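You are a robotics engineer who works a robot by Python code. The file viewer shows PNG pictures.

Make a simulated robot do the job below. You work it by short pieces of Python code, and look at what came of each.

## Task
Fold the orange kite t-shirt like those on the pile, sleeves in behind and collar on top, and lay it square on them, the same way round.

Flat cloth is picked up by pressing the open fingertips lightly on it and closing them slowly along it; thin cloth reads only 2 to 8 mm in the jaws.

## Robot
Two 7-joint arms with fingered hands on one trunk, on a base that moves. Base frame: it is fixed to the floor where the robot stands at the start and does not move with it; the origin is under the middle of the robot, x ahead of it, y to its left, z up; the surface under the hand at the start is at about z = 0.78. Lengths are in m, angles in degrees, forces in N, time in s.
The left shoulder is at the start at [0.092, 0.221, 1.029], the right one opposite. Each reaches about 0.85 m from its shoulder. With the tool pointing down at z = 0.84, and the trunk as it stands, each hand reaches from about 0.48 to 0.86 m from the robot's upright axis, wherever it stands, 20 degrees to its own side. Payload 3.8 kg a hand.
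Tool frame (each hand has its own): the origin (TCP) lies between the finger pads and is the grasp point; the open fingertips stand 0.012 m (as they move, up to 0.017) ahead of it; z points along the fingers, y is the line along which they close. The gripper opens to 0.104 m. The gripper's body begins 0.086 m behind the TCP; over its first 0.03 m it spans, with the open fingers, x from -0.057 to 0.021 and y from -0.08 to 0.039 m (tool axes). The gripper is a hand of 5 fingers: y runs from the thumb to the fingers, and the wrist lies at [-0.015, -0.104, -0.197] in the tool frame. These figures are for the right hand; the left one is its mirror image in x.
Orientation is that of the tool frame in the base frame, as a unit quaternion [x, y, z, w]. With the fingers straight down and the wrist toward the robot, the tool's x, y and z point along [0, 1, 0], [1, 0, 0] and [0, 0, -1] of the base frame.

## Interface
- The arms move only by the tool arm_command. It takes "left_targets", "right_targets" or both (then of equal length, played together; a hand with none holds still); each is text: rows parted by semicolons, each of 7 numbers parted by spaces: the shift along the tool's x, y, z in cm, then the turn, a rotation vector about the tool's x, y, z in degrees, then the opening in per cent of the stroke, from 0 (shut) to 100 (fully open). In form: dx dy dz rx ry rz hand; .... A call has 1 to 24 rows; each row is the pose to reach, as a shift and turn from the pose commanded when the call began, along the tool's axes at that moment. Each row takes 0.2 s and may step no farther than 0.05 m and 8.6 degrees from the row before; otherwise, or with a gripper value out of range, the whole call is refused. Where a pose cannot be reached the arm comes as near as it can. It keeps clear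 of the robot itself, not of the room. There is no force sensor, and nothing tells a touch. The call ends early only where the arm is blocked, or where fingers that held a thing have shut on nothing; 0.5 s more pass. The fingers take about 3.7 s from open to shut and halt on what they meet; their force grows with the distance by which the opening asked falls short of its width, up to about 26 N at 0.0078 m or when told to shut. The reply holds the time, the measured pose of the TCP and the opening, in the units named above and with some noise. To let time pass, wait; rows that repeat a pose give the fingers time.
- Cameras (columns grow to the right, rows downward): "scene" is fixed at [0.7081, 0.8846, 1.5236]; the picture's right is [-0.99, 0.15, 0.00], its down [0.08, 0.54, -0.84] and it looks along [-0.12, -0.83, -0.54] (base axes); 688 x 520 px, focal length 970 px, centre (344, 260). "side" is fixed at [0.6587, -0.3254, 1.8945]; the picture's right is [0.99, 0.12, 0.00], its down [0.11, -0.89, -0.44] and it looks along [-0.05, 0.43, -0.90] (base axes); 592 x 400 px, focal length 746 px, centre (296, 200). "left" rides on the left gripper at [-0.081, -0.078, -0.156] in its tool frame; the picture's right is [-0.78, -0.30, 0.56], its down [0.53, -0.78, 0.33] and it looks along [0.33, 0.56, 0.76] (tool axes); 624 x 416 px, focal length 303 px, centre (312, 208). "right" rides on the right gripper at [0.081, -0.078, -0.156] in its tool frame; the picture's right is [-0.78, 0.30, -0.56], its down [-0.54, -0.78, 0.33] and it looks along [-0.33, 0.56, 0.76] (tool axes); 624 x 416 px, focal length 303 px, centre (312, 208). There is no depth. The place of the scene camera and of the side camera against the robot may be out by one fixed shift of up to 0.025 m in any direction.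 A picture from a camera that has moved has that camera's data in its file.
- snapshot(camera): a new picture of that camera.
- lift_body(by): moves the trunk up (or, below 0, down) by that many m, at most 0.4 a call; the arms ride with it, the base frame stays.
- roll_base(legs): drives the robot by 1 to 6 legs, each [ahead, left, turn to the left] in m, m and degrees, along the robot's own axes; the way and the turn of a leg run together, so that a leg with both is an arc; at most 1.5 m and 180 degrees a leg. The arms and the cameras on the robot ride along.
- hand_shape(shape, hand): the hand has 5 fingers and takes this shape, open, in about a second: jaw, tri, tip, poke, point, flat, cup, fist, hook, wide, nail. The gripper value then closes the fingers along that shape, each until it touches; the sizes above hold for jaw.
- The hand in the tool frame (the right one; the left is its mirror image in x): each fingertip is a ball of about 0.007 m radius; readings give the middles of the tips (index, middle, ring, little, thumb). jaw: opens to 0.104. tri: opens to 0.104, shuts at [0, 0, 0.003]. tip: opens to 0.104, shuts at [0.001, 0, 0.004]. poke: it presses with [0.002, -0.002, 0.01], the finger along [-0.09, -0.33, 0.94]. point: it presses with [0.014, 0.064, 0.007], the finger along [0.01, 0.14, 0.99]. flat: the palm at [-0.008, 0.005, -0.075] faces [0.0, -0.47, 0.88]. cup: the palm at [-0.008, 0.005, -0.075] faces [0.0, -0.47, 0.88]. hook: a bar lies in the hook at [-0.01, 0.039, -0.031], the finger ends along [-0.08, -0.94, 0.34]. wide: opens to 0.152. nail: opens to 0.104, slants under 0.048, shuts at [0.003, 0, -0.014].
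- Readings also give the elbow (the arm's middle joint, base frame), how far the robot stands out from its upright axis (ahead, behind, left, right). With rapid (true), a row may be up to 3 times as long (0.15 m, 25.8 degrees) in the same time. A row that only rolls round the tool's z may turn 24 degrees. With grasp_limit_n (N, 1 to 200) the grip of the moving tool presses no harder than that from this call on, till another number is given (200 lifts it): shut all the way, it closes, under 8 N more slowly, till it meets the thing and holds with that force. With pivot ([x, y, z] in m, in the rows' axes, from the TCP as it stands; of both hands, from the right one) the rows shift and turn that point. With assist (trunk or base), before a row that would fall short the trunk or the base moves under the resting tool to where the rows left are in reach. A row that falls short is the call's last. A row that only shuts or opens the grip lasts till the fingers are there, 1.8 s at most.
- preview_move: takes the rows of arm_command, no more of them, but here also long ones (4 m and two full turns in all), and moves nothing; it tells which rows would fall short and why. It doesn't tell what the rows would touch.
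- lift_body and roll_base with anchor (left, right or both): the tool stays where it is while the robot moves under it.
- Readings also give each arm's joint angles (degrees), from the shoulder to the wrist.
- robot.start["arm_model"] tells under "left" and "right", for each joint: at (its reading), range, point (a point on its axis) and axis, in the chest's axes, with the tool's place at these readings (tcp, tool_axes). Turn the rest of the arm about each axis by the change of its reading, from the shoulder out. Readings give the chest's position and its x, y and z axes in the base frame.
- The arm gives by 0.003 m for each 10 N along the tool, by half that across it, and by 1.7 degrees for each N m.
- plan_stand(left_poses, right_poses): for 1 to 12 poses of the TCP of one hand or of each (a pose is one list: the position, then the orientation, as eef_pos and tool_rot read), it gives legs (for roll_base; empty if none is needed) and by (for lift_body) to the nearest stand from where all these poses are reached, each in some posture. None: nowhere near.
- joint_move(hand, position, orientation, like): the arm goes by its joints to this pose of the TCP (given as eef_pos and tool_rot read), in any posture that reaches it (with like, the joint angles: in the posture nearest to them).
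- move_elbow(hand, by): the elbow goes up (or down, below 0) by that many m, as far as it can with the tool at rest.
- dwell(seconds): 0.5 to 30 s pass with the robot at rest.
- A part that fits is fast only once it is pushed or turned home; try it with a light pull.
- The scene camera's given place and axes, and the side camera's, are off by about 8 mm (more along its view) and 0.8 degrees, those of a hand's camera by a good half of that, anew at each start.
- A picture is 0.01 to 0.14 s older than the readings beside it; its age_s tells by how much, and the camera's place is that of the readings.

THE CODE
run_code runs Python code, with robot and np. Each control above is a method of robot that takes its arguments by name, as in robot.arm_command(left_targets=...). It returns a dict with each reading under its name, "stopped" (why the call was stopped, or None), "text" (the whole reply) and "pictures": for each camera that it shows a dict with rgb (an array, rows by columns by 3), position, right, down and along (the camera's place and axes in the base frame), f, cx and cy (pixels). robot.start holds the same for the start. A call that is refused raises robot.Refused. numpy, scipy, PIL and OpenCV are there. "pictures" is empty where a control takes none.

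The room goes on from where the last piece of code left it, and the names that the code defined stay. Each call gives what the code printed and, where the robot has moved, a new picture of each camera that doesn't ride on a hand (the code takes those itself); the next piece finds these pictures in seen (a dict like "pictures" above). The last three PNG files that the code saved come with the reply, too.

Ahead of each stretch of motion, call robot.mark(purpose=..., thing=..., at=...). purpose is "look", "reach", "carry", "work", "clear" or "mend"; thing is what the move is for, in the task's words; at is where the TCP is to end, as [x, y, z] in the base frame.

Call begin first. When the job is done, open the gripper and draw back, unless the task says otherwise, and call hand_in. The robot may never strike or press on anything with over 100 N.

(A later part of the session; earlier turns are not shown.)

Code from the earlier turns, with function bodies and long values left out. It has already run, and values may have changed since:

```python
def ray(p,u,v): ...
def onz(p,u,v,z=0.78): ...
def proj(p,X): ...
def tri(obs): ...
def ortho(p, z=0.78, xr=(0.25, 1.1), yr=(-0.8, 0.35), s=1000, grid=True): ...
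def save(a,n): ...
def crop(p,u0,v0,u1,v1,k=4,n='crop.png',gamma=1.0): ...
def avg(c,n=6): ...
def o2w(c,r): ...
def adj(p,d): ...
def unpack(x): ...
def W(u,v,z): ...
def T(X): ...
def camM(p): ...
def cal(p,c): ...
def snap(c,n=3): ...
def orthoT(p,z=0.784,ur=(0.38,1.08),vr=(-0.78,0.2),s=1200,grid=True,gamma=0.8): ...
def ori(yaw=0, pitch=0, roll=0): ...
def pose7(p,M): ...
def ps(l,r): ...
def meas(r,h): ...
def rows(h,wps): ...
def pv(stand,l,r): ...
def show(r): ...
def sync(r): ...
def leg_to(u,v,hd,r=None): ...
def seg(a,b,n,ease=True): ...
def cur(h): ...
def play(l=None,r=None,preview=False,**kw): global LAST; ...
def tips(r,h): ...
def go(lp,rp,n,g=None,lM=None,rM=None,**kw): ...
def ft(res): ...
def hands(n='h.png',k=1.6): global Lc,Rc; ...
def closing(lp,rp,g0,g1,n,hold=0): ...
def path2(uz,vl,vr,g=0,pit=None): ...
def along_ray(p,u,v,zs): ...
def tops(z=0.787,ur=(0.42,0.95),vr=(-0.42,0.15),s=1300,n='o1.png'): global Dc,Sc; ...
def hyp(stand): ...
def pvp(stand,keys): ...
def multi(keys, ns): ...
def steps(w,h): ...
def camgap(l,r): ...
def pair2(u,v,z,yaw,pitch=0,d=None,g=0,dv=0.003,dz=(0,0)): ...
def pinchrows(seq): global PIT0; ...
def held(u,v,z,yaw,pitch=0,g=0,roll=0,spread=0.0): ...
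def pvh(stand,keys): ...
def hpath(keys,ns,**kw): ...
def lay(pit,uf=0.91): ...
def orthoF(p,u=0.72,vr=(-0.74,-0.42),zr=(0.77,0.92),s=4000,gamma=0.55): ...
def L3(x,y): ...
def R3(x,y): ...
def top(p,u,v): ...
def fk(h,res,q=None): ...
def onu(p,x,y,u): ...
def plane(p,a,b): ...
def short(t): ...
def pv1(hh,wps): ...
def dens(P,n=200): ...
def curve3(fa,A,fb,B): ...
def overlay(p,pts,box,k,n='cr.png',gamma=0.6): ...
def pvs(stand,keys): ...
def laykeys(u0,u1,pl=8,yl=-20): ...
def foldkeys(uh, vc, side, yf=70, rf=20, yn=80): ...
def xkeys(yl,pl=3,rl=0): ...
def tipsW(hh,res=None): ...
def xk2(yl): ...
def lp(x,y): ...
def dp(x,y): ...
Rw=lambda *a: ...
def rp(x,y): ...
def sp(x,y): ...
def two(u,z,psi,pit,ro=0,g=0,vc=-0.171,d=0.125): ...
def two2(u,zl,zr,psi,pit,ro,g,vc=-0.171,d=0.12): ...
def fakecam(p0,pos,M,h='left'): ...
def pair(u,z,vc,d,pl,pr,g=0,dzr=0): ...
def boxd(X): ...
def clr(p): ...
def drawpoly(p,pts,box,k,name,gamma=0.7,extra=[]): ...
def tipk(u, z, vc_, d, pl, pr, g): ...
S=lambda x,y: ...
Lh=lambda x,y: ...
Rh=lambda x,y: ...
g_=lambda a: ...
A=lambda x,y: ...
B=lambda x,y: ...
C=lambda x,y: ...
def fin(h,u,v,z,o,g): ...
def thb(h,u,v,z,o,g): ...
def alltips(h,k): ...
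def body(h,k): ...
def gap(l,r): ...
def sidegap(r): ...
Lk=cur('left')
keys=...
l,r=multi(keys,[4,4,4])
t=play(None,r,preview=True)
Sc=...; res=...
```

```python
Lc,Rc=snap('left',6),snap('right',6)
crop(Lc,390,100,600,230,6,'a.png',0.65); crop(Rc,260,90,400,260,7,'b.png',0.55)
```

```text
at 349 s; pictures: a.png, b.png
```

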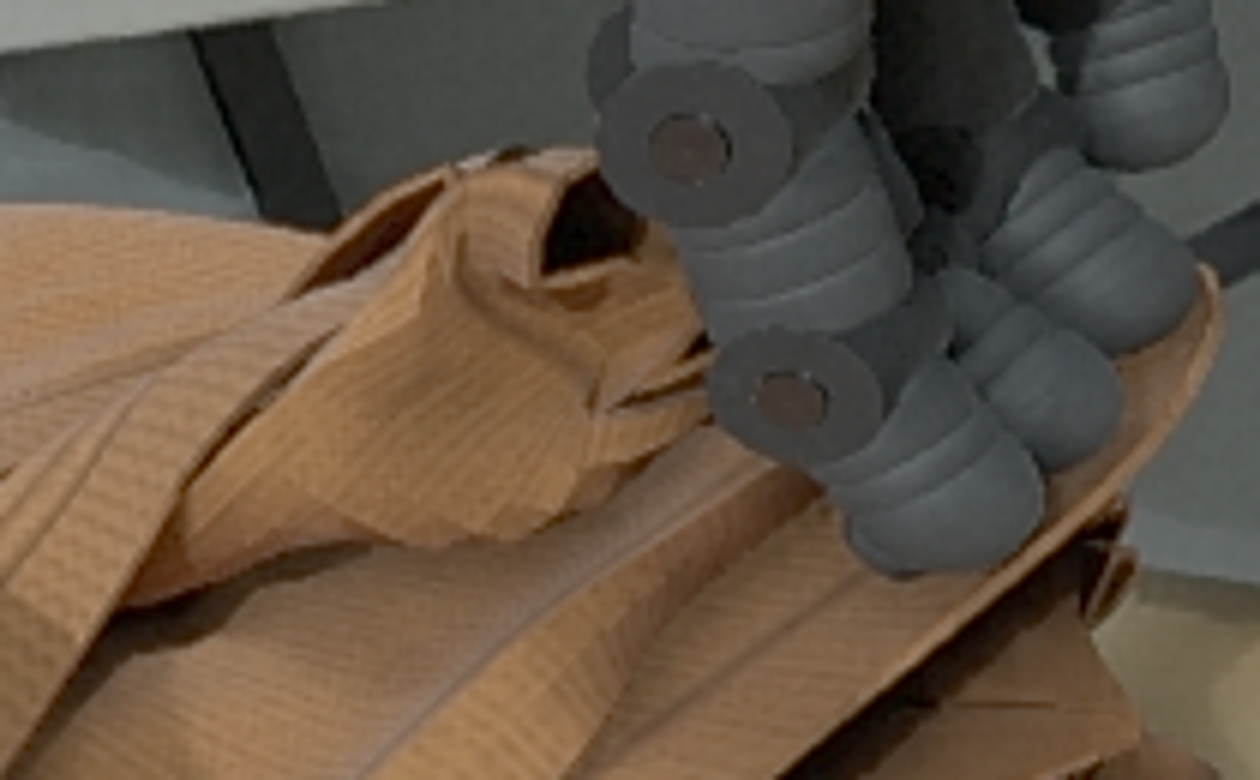

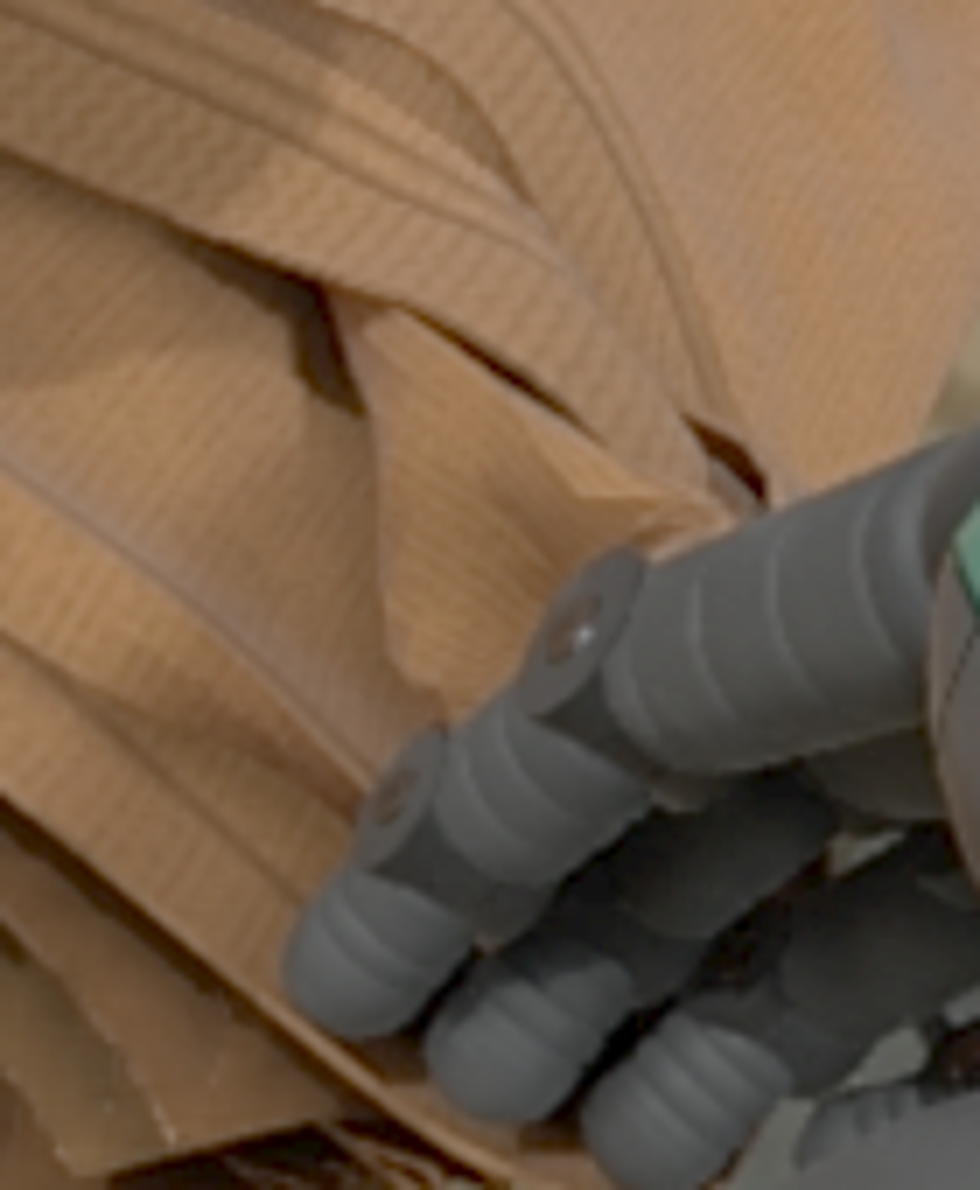

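```python
k1=fin('right',0.714,-0.658,0.885,(10,8,-6),40)
k2=(W(0.735,-0.642,0.925),ori(10,14,-6),40)
l,r=multi([(Lk,k1),(Lk,k2)],[4,4])
print(camgap(l,r),gap(l,r),sidegap(r))
robot.mark(purpose='reach',thing='collar of the orange kite t-shirt',at=[float(x) for x in W(0.76,-0.642,0.872)])
t=play(None,r,preview=True)
if 'every row' in t and sidegap(r)>0.012:
    res=play(None,r)
    hands(); Sc=snap('scene',3); crop(Sc,0,110,190,270,6,'c.png',0.7)
    Lc,Rc=snap('left',6),snap('right',6); crop(Lc,390,100,600,230,6,'a.png',0.65)
```

```text
0.11583953016802087 0.065 0.018
every row is in reach
t 351.0 stop None | base [0.2689, -0.5298, 11.7]
 left T[ 0.7596 -0.514   0.8644] cmdz 0.8621 open 0.0333
 right T[ 0.7349 -0.6417  0.9255] cmdz 0.9250 open 0.0413
at 351 s; pictures: scene, side, h.png, c.png, a.png
```

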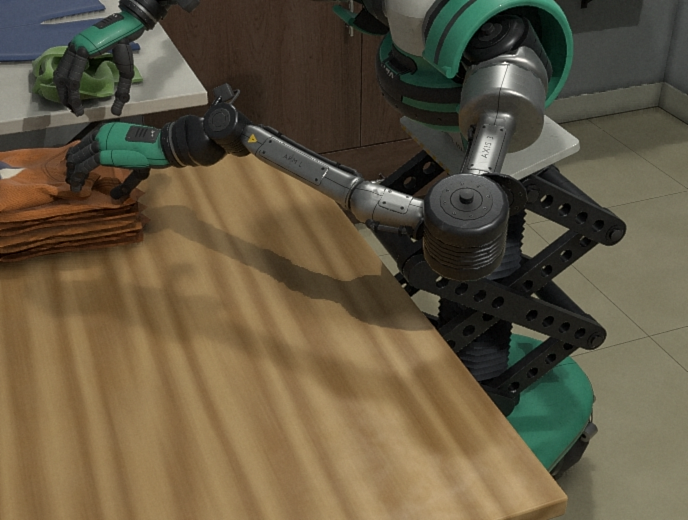

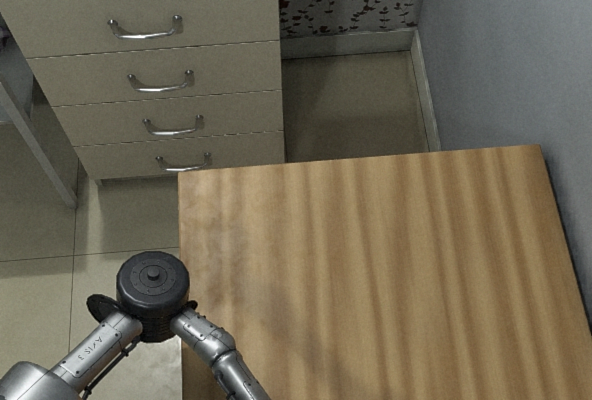

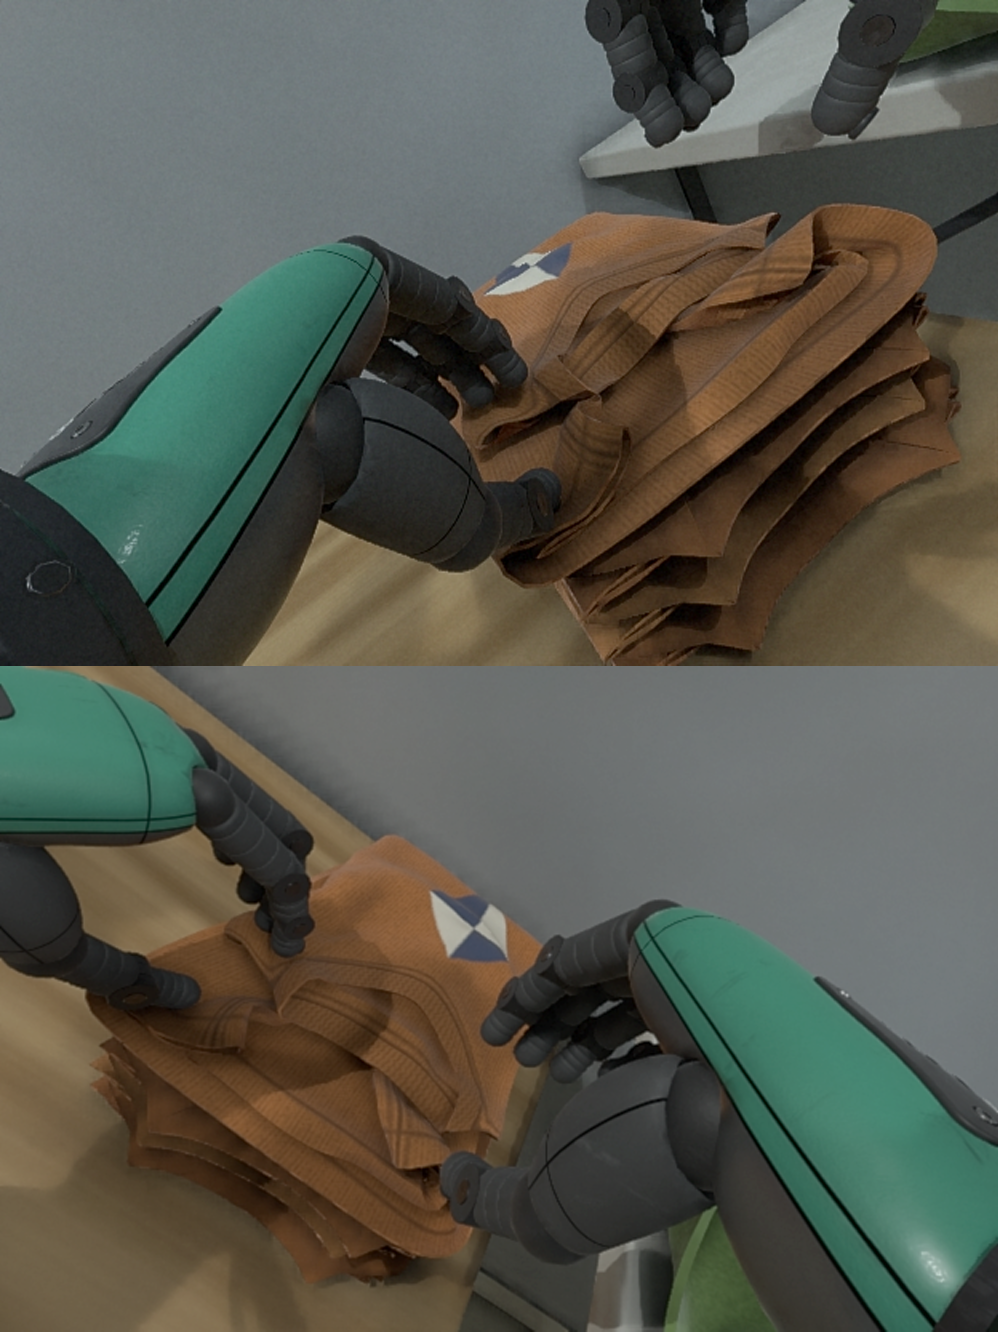

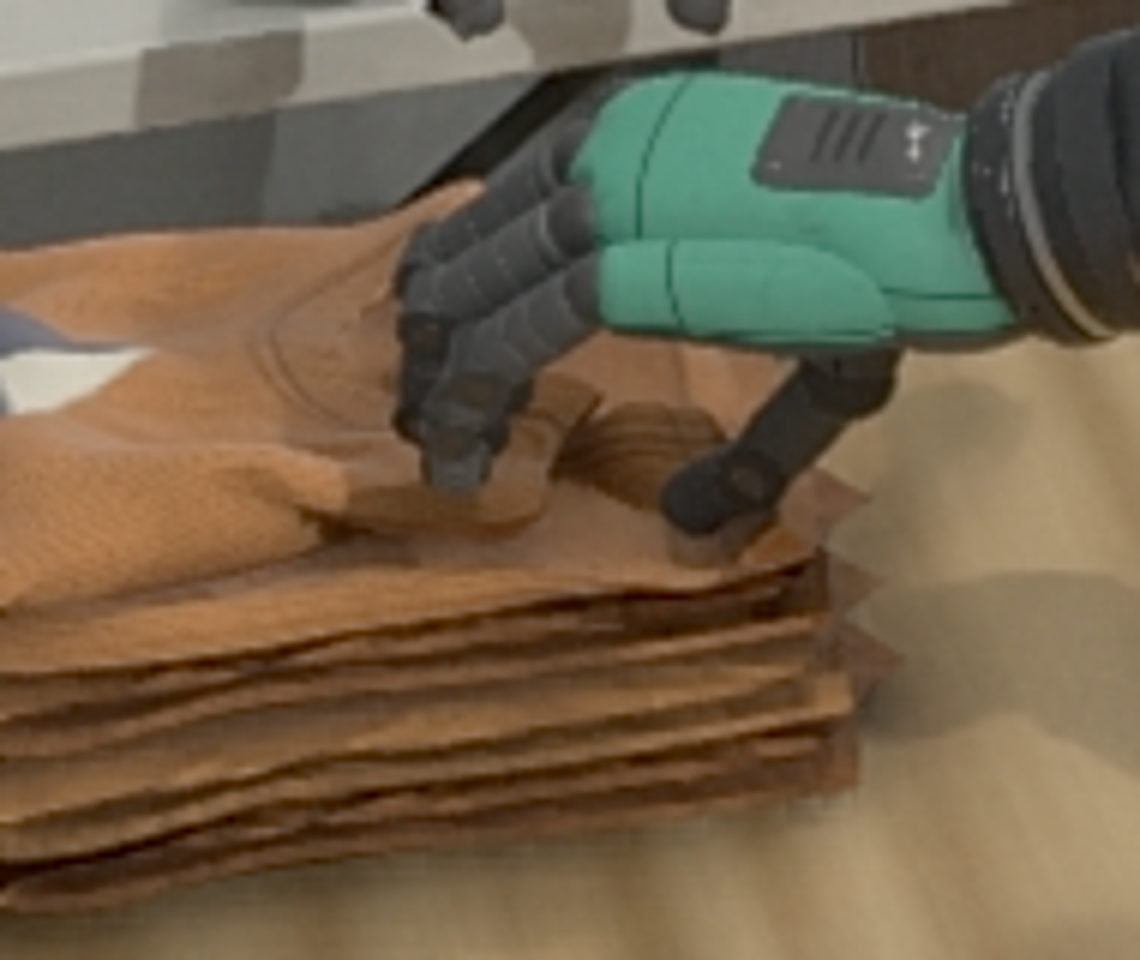

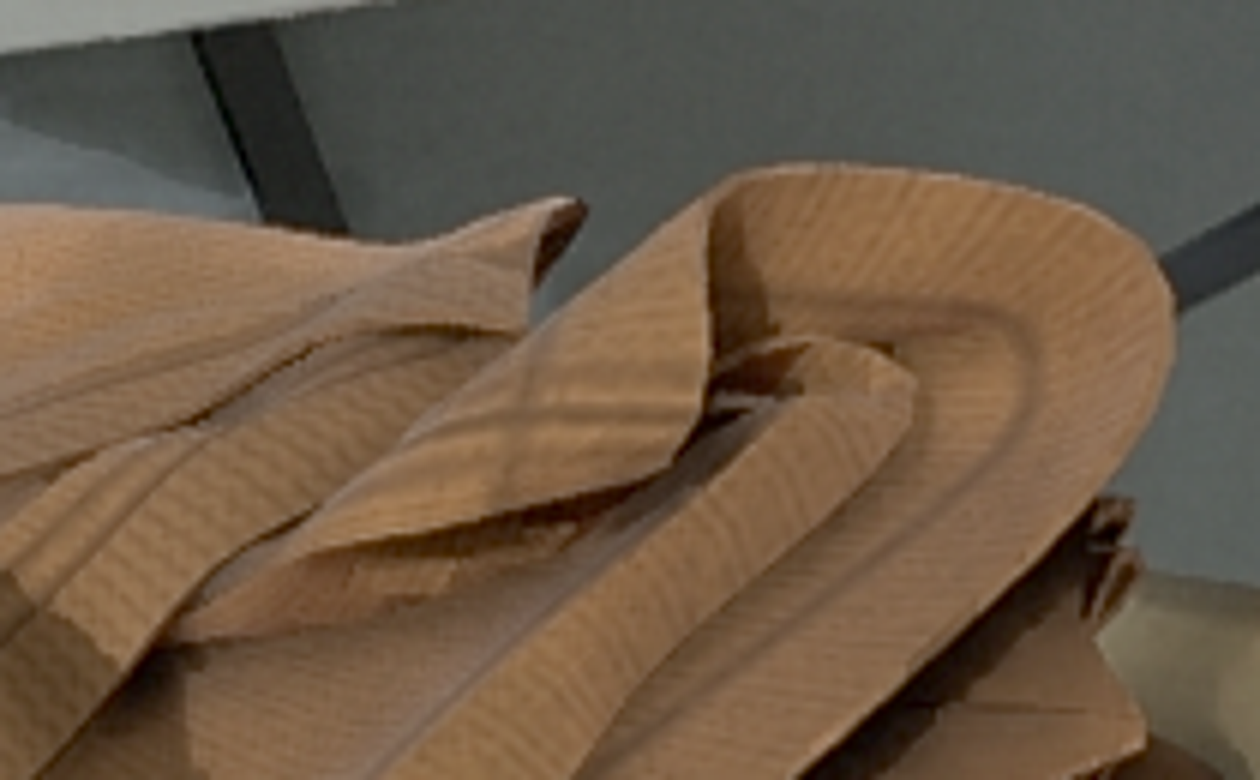

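```python
crop(Rc,40,130,340,400,4,'b.png',0.55)
for nm,o in dict(colR=[(Lc,478,154.7),Rh(445,1132)],shR=[(Lc,487.5,133.8),Rh(498,1137)],colL=[Lh(596,395),Rh(278,1015),S(600,400)],colL2=[Lh(596,395),Rh(278,1015)],shL=[Lh(482,445),Rh(226,930)],flapR=[(Lc,390+672/6,100+462/6),Rh(398,1168)],kc=[Lh(531,266),Rh(474,927)],piletip=[Lh(926,358),Rh(336,1257)]).items():
    X,e=tri(o); print(nm,np.round(T(X),4),e)
save(g_(orthoT(Rc,0.858,(0.66,0.98),(-0.72,-0.44),2800)),'o1.png')
```

```text
colR [ 0.7548 -0.649   0.8531] [array([-1.3, -0. ]), array([-0.1,  1. ])]
shR [ 0.7716 -0.6775  0.8517] [array([-2.8, -0.1]), array([-0.1,  2.2])]
colL [ 0.7524 -0.5498  0.8569] [array([-2.8, -8.9]), array([ 1., -0.]), array([3. , 3.5])]
colL2 [ 0.7561 -0.5484  0.8488] [array([-2. , -0.3]), array([0. , 1.7])]
shL [ 0.7786 -0.4989  0.8499] [array([-1.5, -0.2]), array([0.3, 1.3])]
flapR [ 0.7295 -0.6382  0.8455] [array([-0.,  0.]), array([-0.,  0.])]
kc [ 0.8989 -0.5972  0.8625] [array([-1.4, -0.2]), array([0.1, 1.3])]
piletip [ 0.6917 -0.6386  0.8194] [array([-0.7, -0.1]), array([-0.1,  0.4])]
at 351 s; pictures: b.png, o1.png
```

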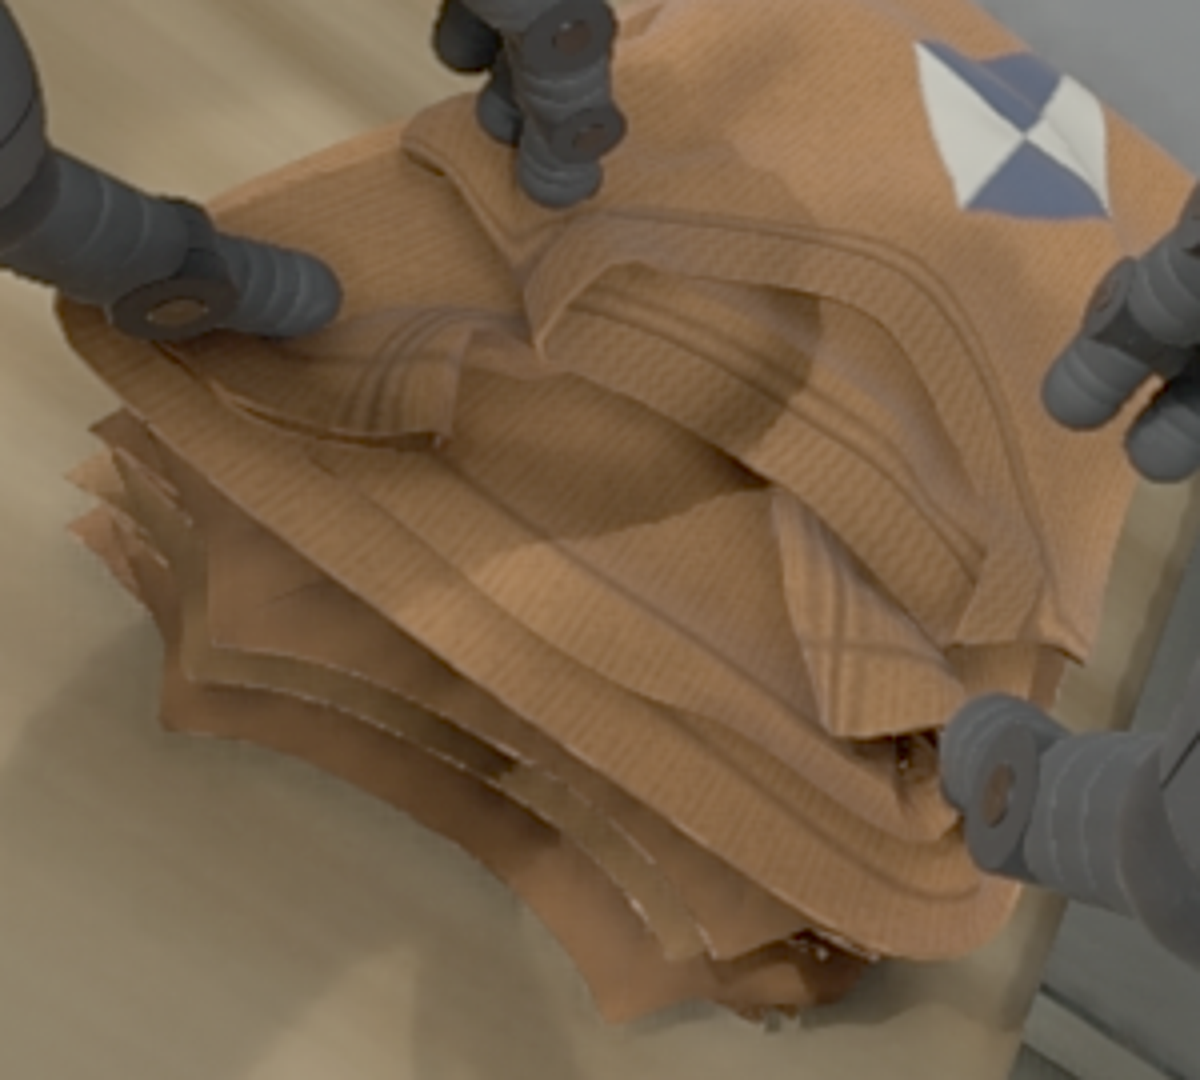

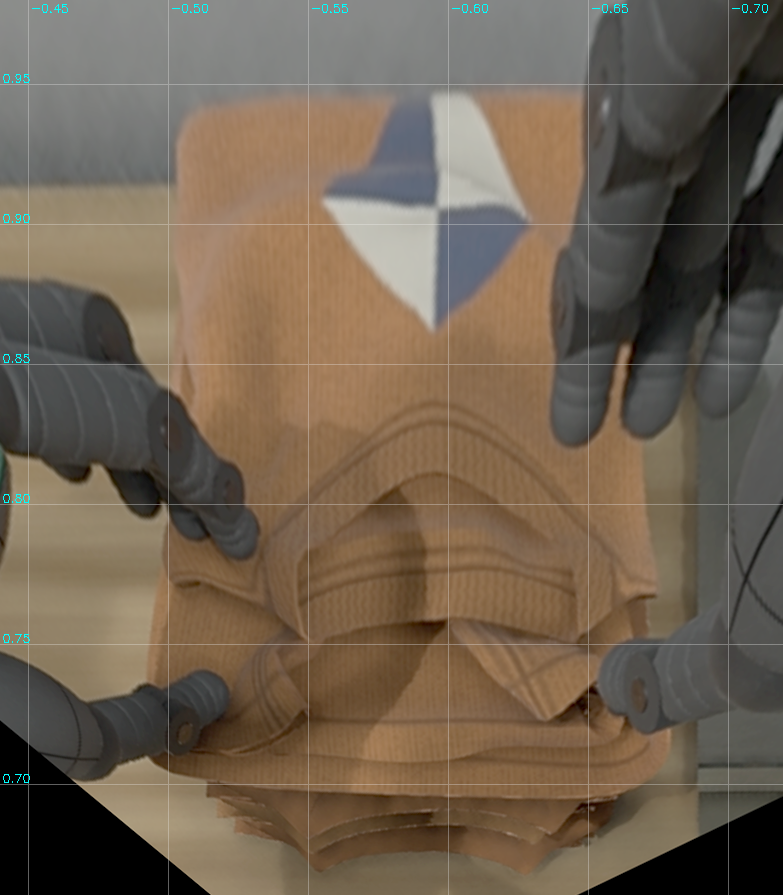

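```python
oL=(-18,38,8); oR=(5,38,-2)
keys=[(thb('left',0.746,-0.510,0.862,(-20,34,9),32),thb('right',0.738,-0.655,0.888,(7,30,-4),34)),
      (thb('left',0.761,-0.516,0.854,oL,30),thb('right',0.747,-0.657,0.856,oR,30)),
      (thb('left',0.768,-0.518,0.8508,oL,30),thb('right',0.755,-0.657,0.8512,oR,30)),
      (thb('left',0.784,-0.522,0.8508,oL,30),thb('right',0.774,-0.656,0.8512,oR,30))]
l,r=multi(keys,[5,4,2,4])
print(alltips('left',l[-1])); print(alltips('right',r[-1]))
print(camgap(l,r),gap(l,r),sidegap(r))
robot.mark(purpose='reach',thing='shoulders of the orange kite t-shirt',at=[float(x) for x in (l[-1][0]+r[-1][0])/2])
t=play(l,r,preview=True)
if 'every row' in t and sidegap(r)>0.012 and camgap(l,r)>0.06:
    res=play(l,r); ft(res)
    hands(); Sc=snap('scene',3); crop(Sc,0,110,190,270,6,'c.png',0.7)
```

```text
[[ 0.817 -0.539  0.879]
 [ 0.823 -0.524  0.877]
 [ 0.828 -0.507  0.879]
 [ 0.829 -0.49   0.887]
 [ 0.784 -0.522  0.851]]
[[ 0.81  -0.647  0.879]
 [ 0.812 -0.664  0.879]
 [ 0.811 -0.681  0.881]
 [ 0.807 -0.697  0.892]
 [ 0.774 -0.656  0.851]]
0.0616260383135973 0.017 0.018
every row is in reach
t 354.6 stop None | base [0.2689, -0.5298, 11.7]
 left T[ 0.7993 -0.5264  0.868 ] cmdz 0.8677 open 0.0322
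 right T[ 0.7908 -0.6547  0.8689] cmdz 0.8681 open 0.0322
left [[-0.0057, 0.0241, 0.0036], [0.0105, 0.0227, 0.0041], [0.0276, 0.0246, -0.0003], [0.0431, 0.0252, -0.0125], [0.0, -0.0244, 0.0023]] tipz [0.8807 0.8777 0.8804 0.8885 0.8511]
right [[0.0059, 0.0218, 0.0039], [-0.0104, 0.022, 0.0036], [-0.0277, 0.0227, 0.0007], [-0.0418, 0.0256, -0.0127], [0.0004, -0.0234, 0.0028]] tipz [0.8793 0.8793 0.8816 0.8937 0.8523]
at 355 s; pictures: scene, side, h.png, c.png
```

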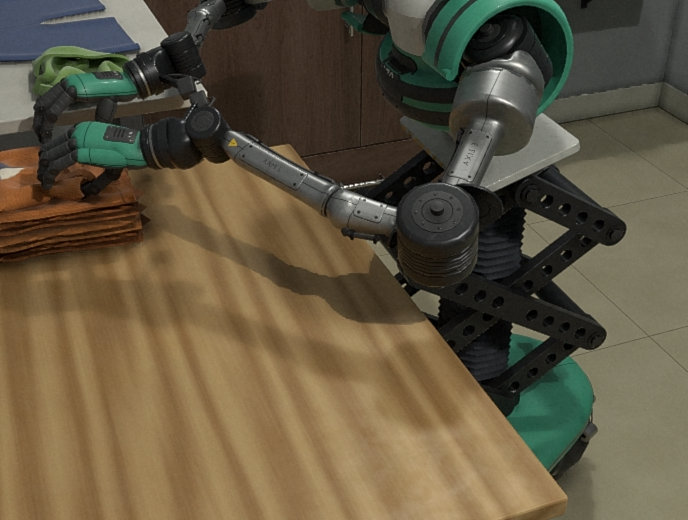

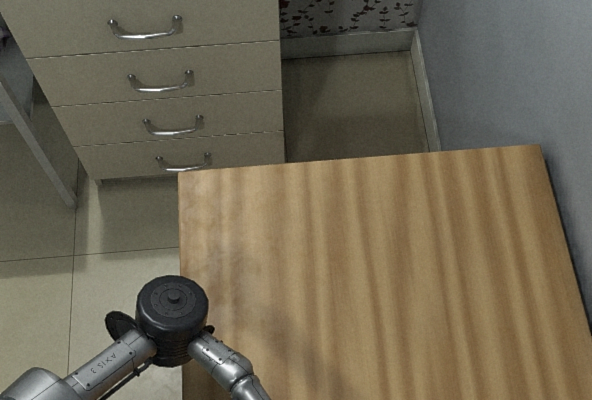

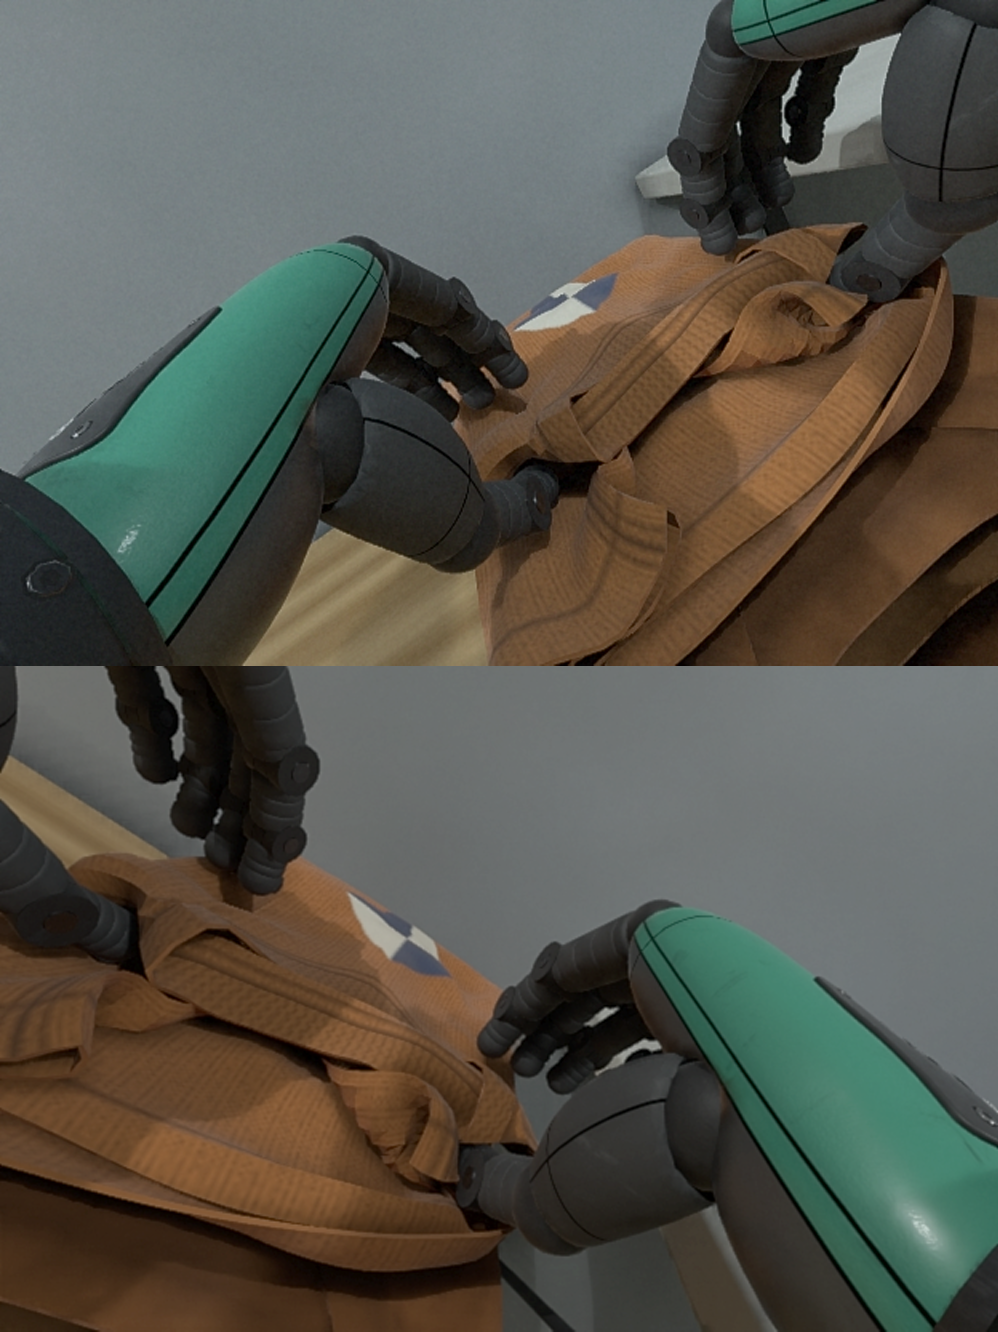

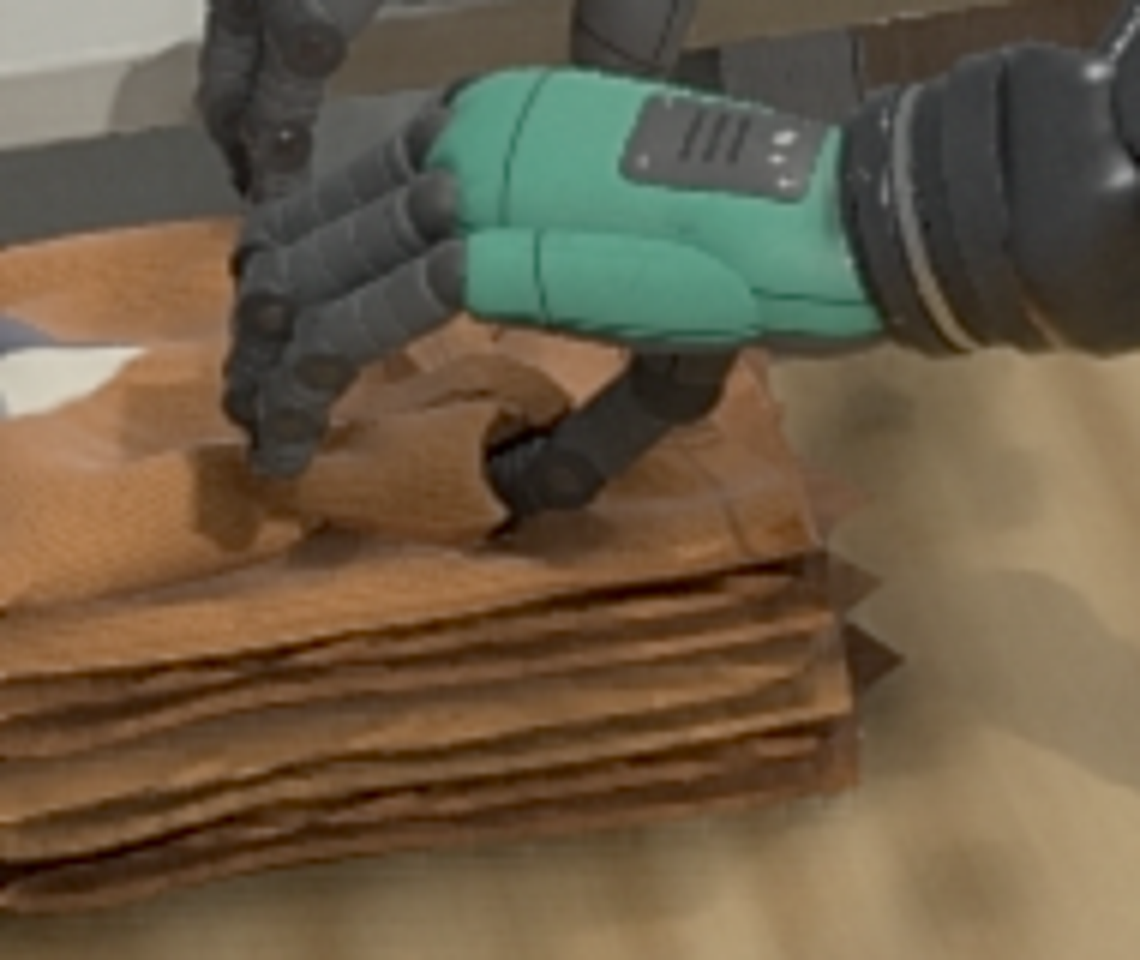

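```python
keys=[(thb('left',0.785,-0.522,0.8545,oL,0),thb('right',0.776,-0.656,0.855,oR,0))]
l=seg(cur('left'),keys[0][0],9)+[keys[0][0]]*2; r=seg(cur('right'),keys[0][1],9)+[keys[0][1]]*2
k=(thb('left',0.781,-0.522,0.874,(-19,40,8),0),thb('right',0.772,-0.655,0.874,(5,40,-2),0))
l+=seg(keys[0][0],k[0],4); r+=seg(keys[0][1],k[1],4)
print(camgap(l,r),gap(l,r),sidegap(r))
t=play(l,r,preview=True)
if 'every row' in t and sidegap(r)>0.012 and camgap(l,r)>0.058:
    res=play(l,r,grasp_limit_n=10); ft(res)
    hands(); Sc=snap('scene',3); crop(Sc,0,110,190,270,6,'c.png',0.7)
```

```text
0.06196774776598421 0.017 0.018
every row is in reach
t 358.8 stop None | base [0.2689, -0.5298, 11.7]
 left T[ 0.7847 -0.5226  0.8816] cmdz 0.8814 open 0.0049
 right T[ 0.776  -0.6552  0.8813] cmdz 0.8814 open 0.0109
left [[-0.0059, 0.0083, 0.0039], [0.0101, 0.0081, 0.0035], [0.0283, 0.004, 0.0002], [0.0415, 0.0057, -0.0117], [-0.0002, -0.0049, 0.0013]] tipz [0.8846 0.883  0.8809 0.8896 0.8775]
right [[0.0063, 0.0115, 0.004], [-0.0111, 0.0102, 0.003], [-0.0264, 0.0073, 0.0012], [-0.0421, 0.0098, -0.0117], [0.0013, -0.0036, 0.0]] tipz [0.8858 0.8852 0.8843 0.8953 0.879 ]
at 359 s; pictures: scene, side, h.png, c.png
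```

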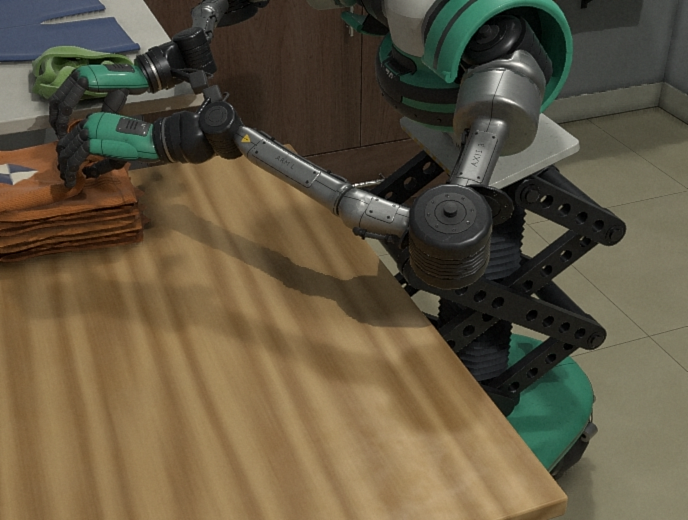

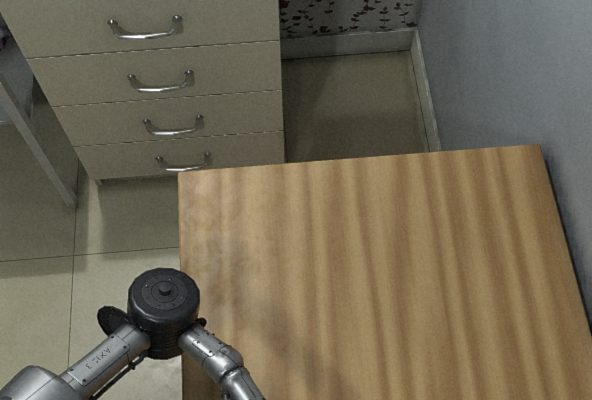

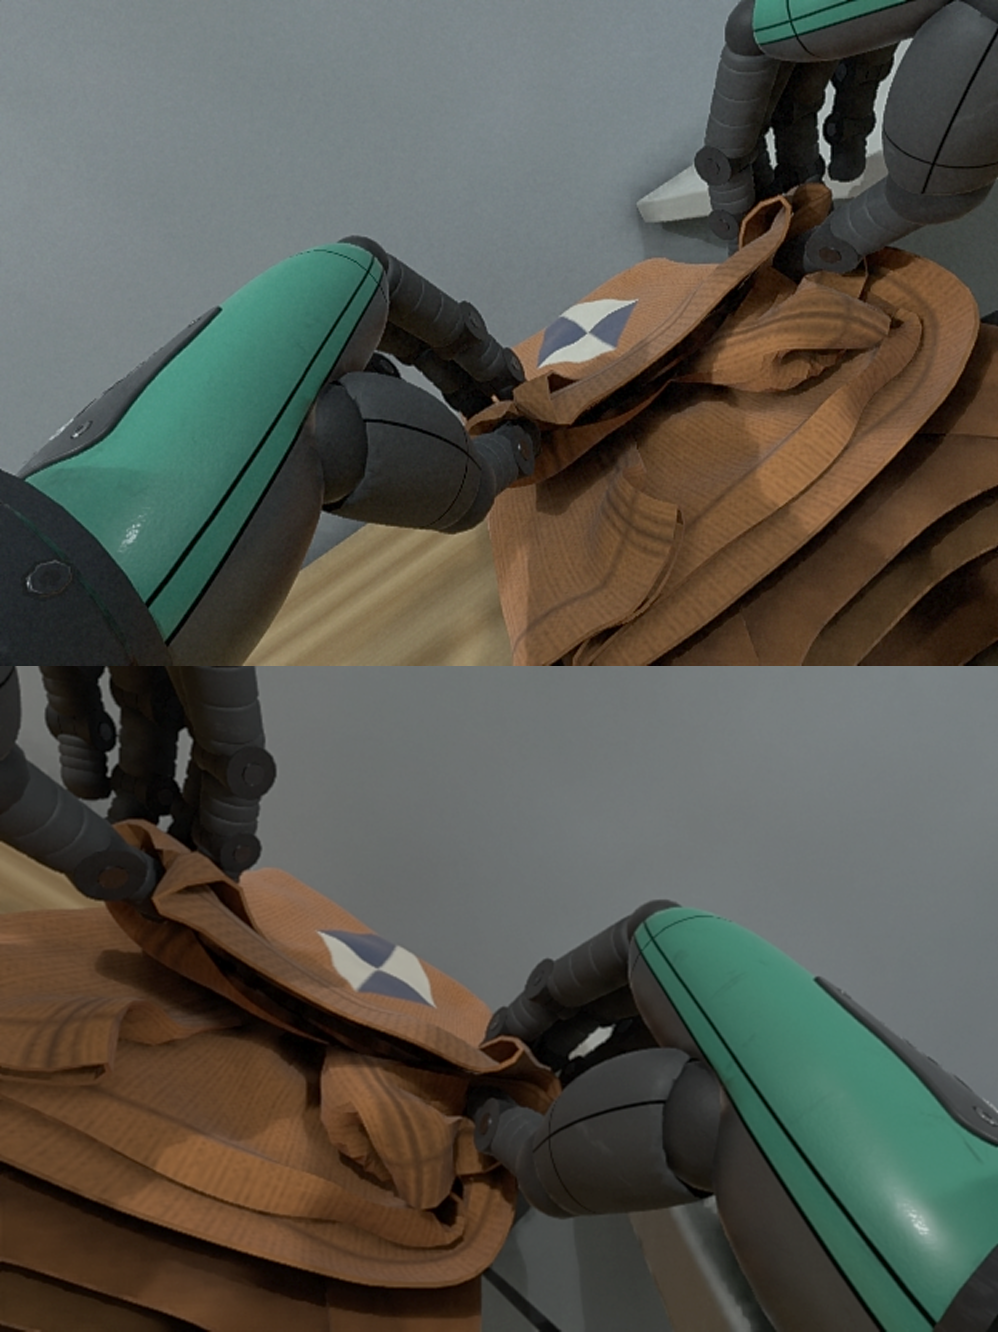

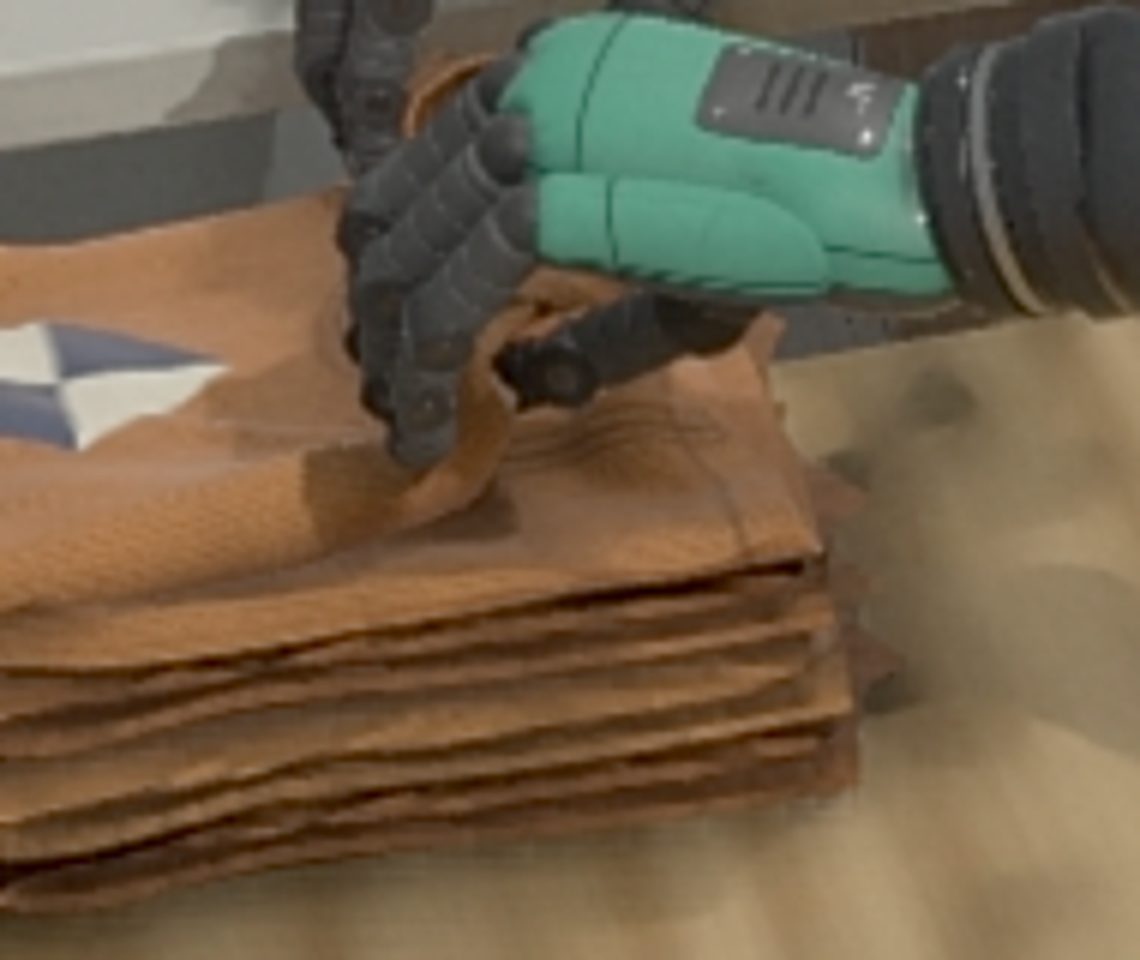

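```python
Lc,Rc=snap('left',6),snap('right',6)
crop(Lc,410,100,624,270,6,'a.png',0.5); crop(Rc,180,200,370,390,6,'b.png',0.5)
print(np.round(T(onz(Sc,227/6,110+368/6,0.868)),3),np.round(T(onz(Sc,60/6,110+383/6,0.868)),3))
```

```text
[ 0.835 -0.588  0.868] [ 0.873 -0.594  0.868]
at 359 s; pictures: a.png, b.png
```

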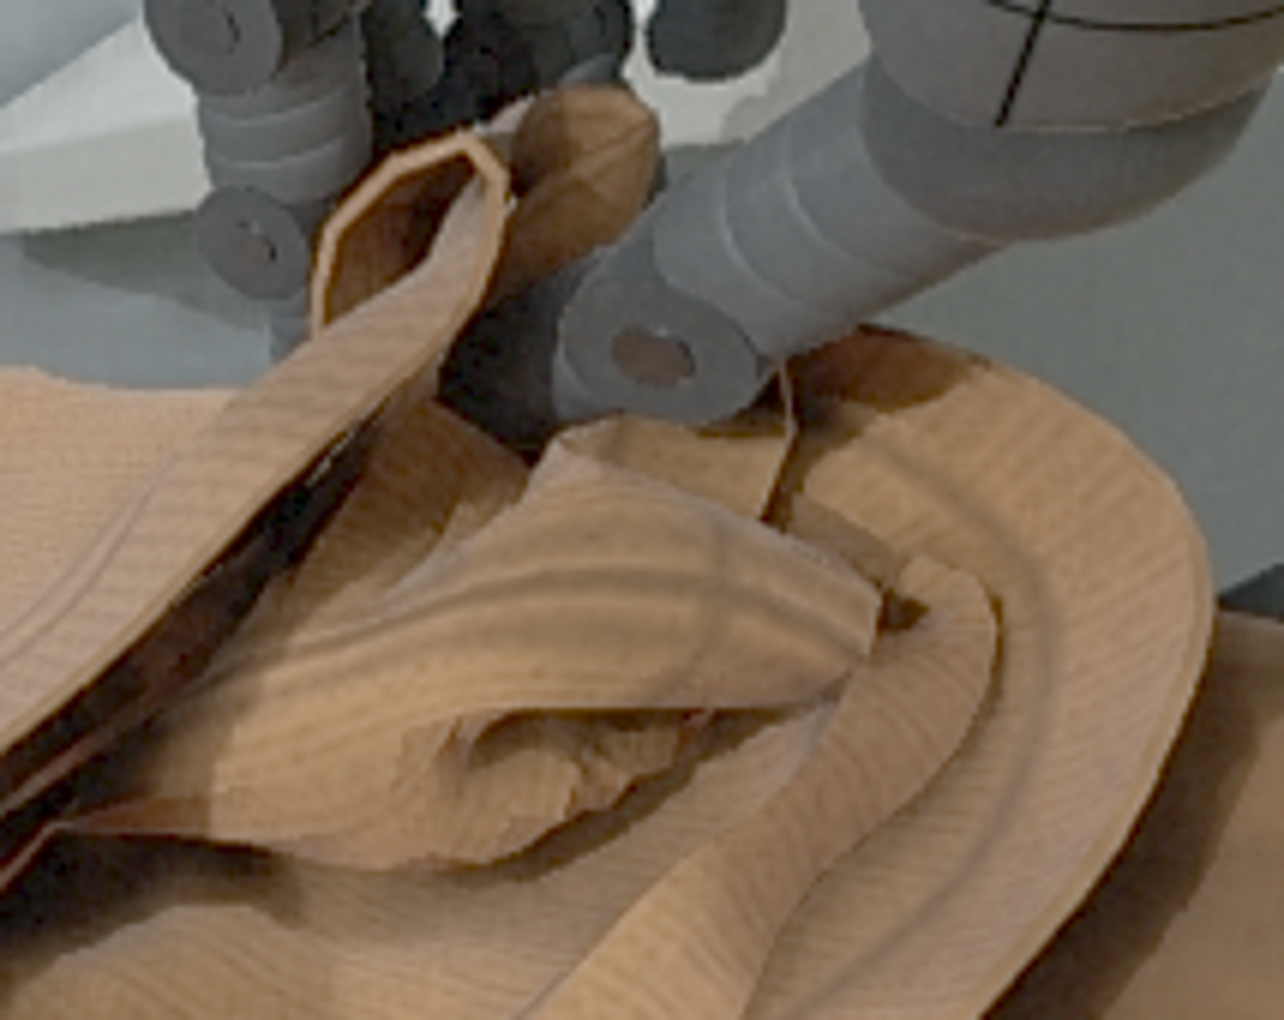

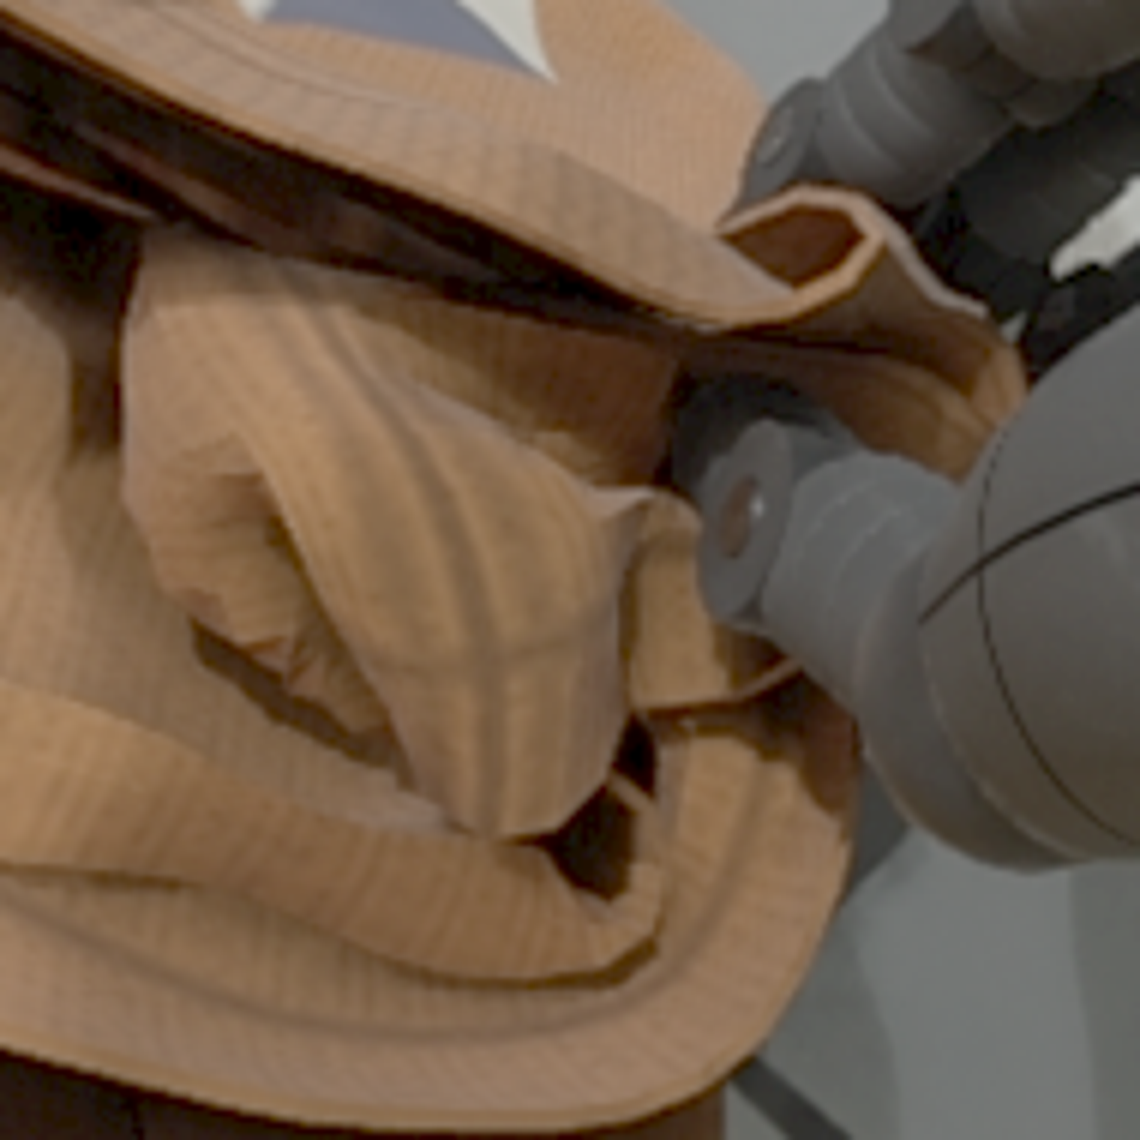

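```python
k=(thb('left',0.757,-0.520,0.873,(-19,41,8),0),thb('right',0.749,-0.653,0.871,(5,41,-2),0))
l,r=multi([k],[6])
print(camgap(l,r),gap(l,r),sidegap(r))
robot.mark(purpose='work',thing='draw the collar of the orange kite t-shirt over the hem',at=[float(x) for x in W(0.74,-0.586,0.865)])
t=play(l,r,preview=True)
if 'every row' in t and sidegap(r)>0.012 and camgap(l,r)>0.058:
    res=play(l,r)
    hands(); Sc=snap('scene',3); crop(Sc,0,110,190,270,6,'c.png',0.7)
```

```text
0.06979939144371111 0.024 0.022
every row is in reach
t 360.4 stop None | base [0.2689, -0.5298, 11.7]
 left T[ 0.7606 -0.5198  0.8809] cmdz 0.8805 open 0.0049
 right T[ 0.7529 -0.6531  0.8792] cmdz 0.8785 open 0.0109
at 361 s; pictures: scene, side, h.png, c.png
```

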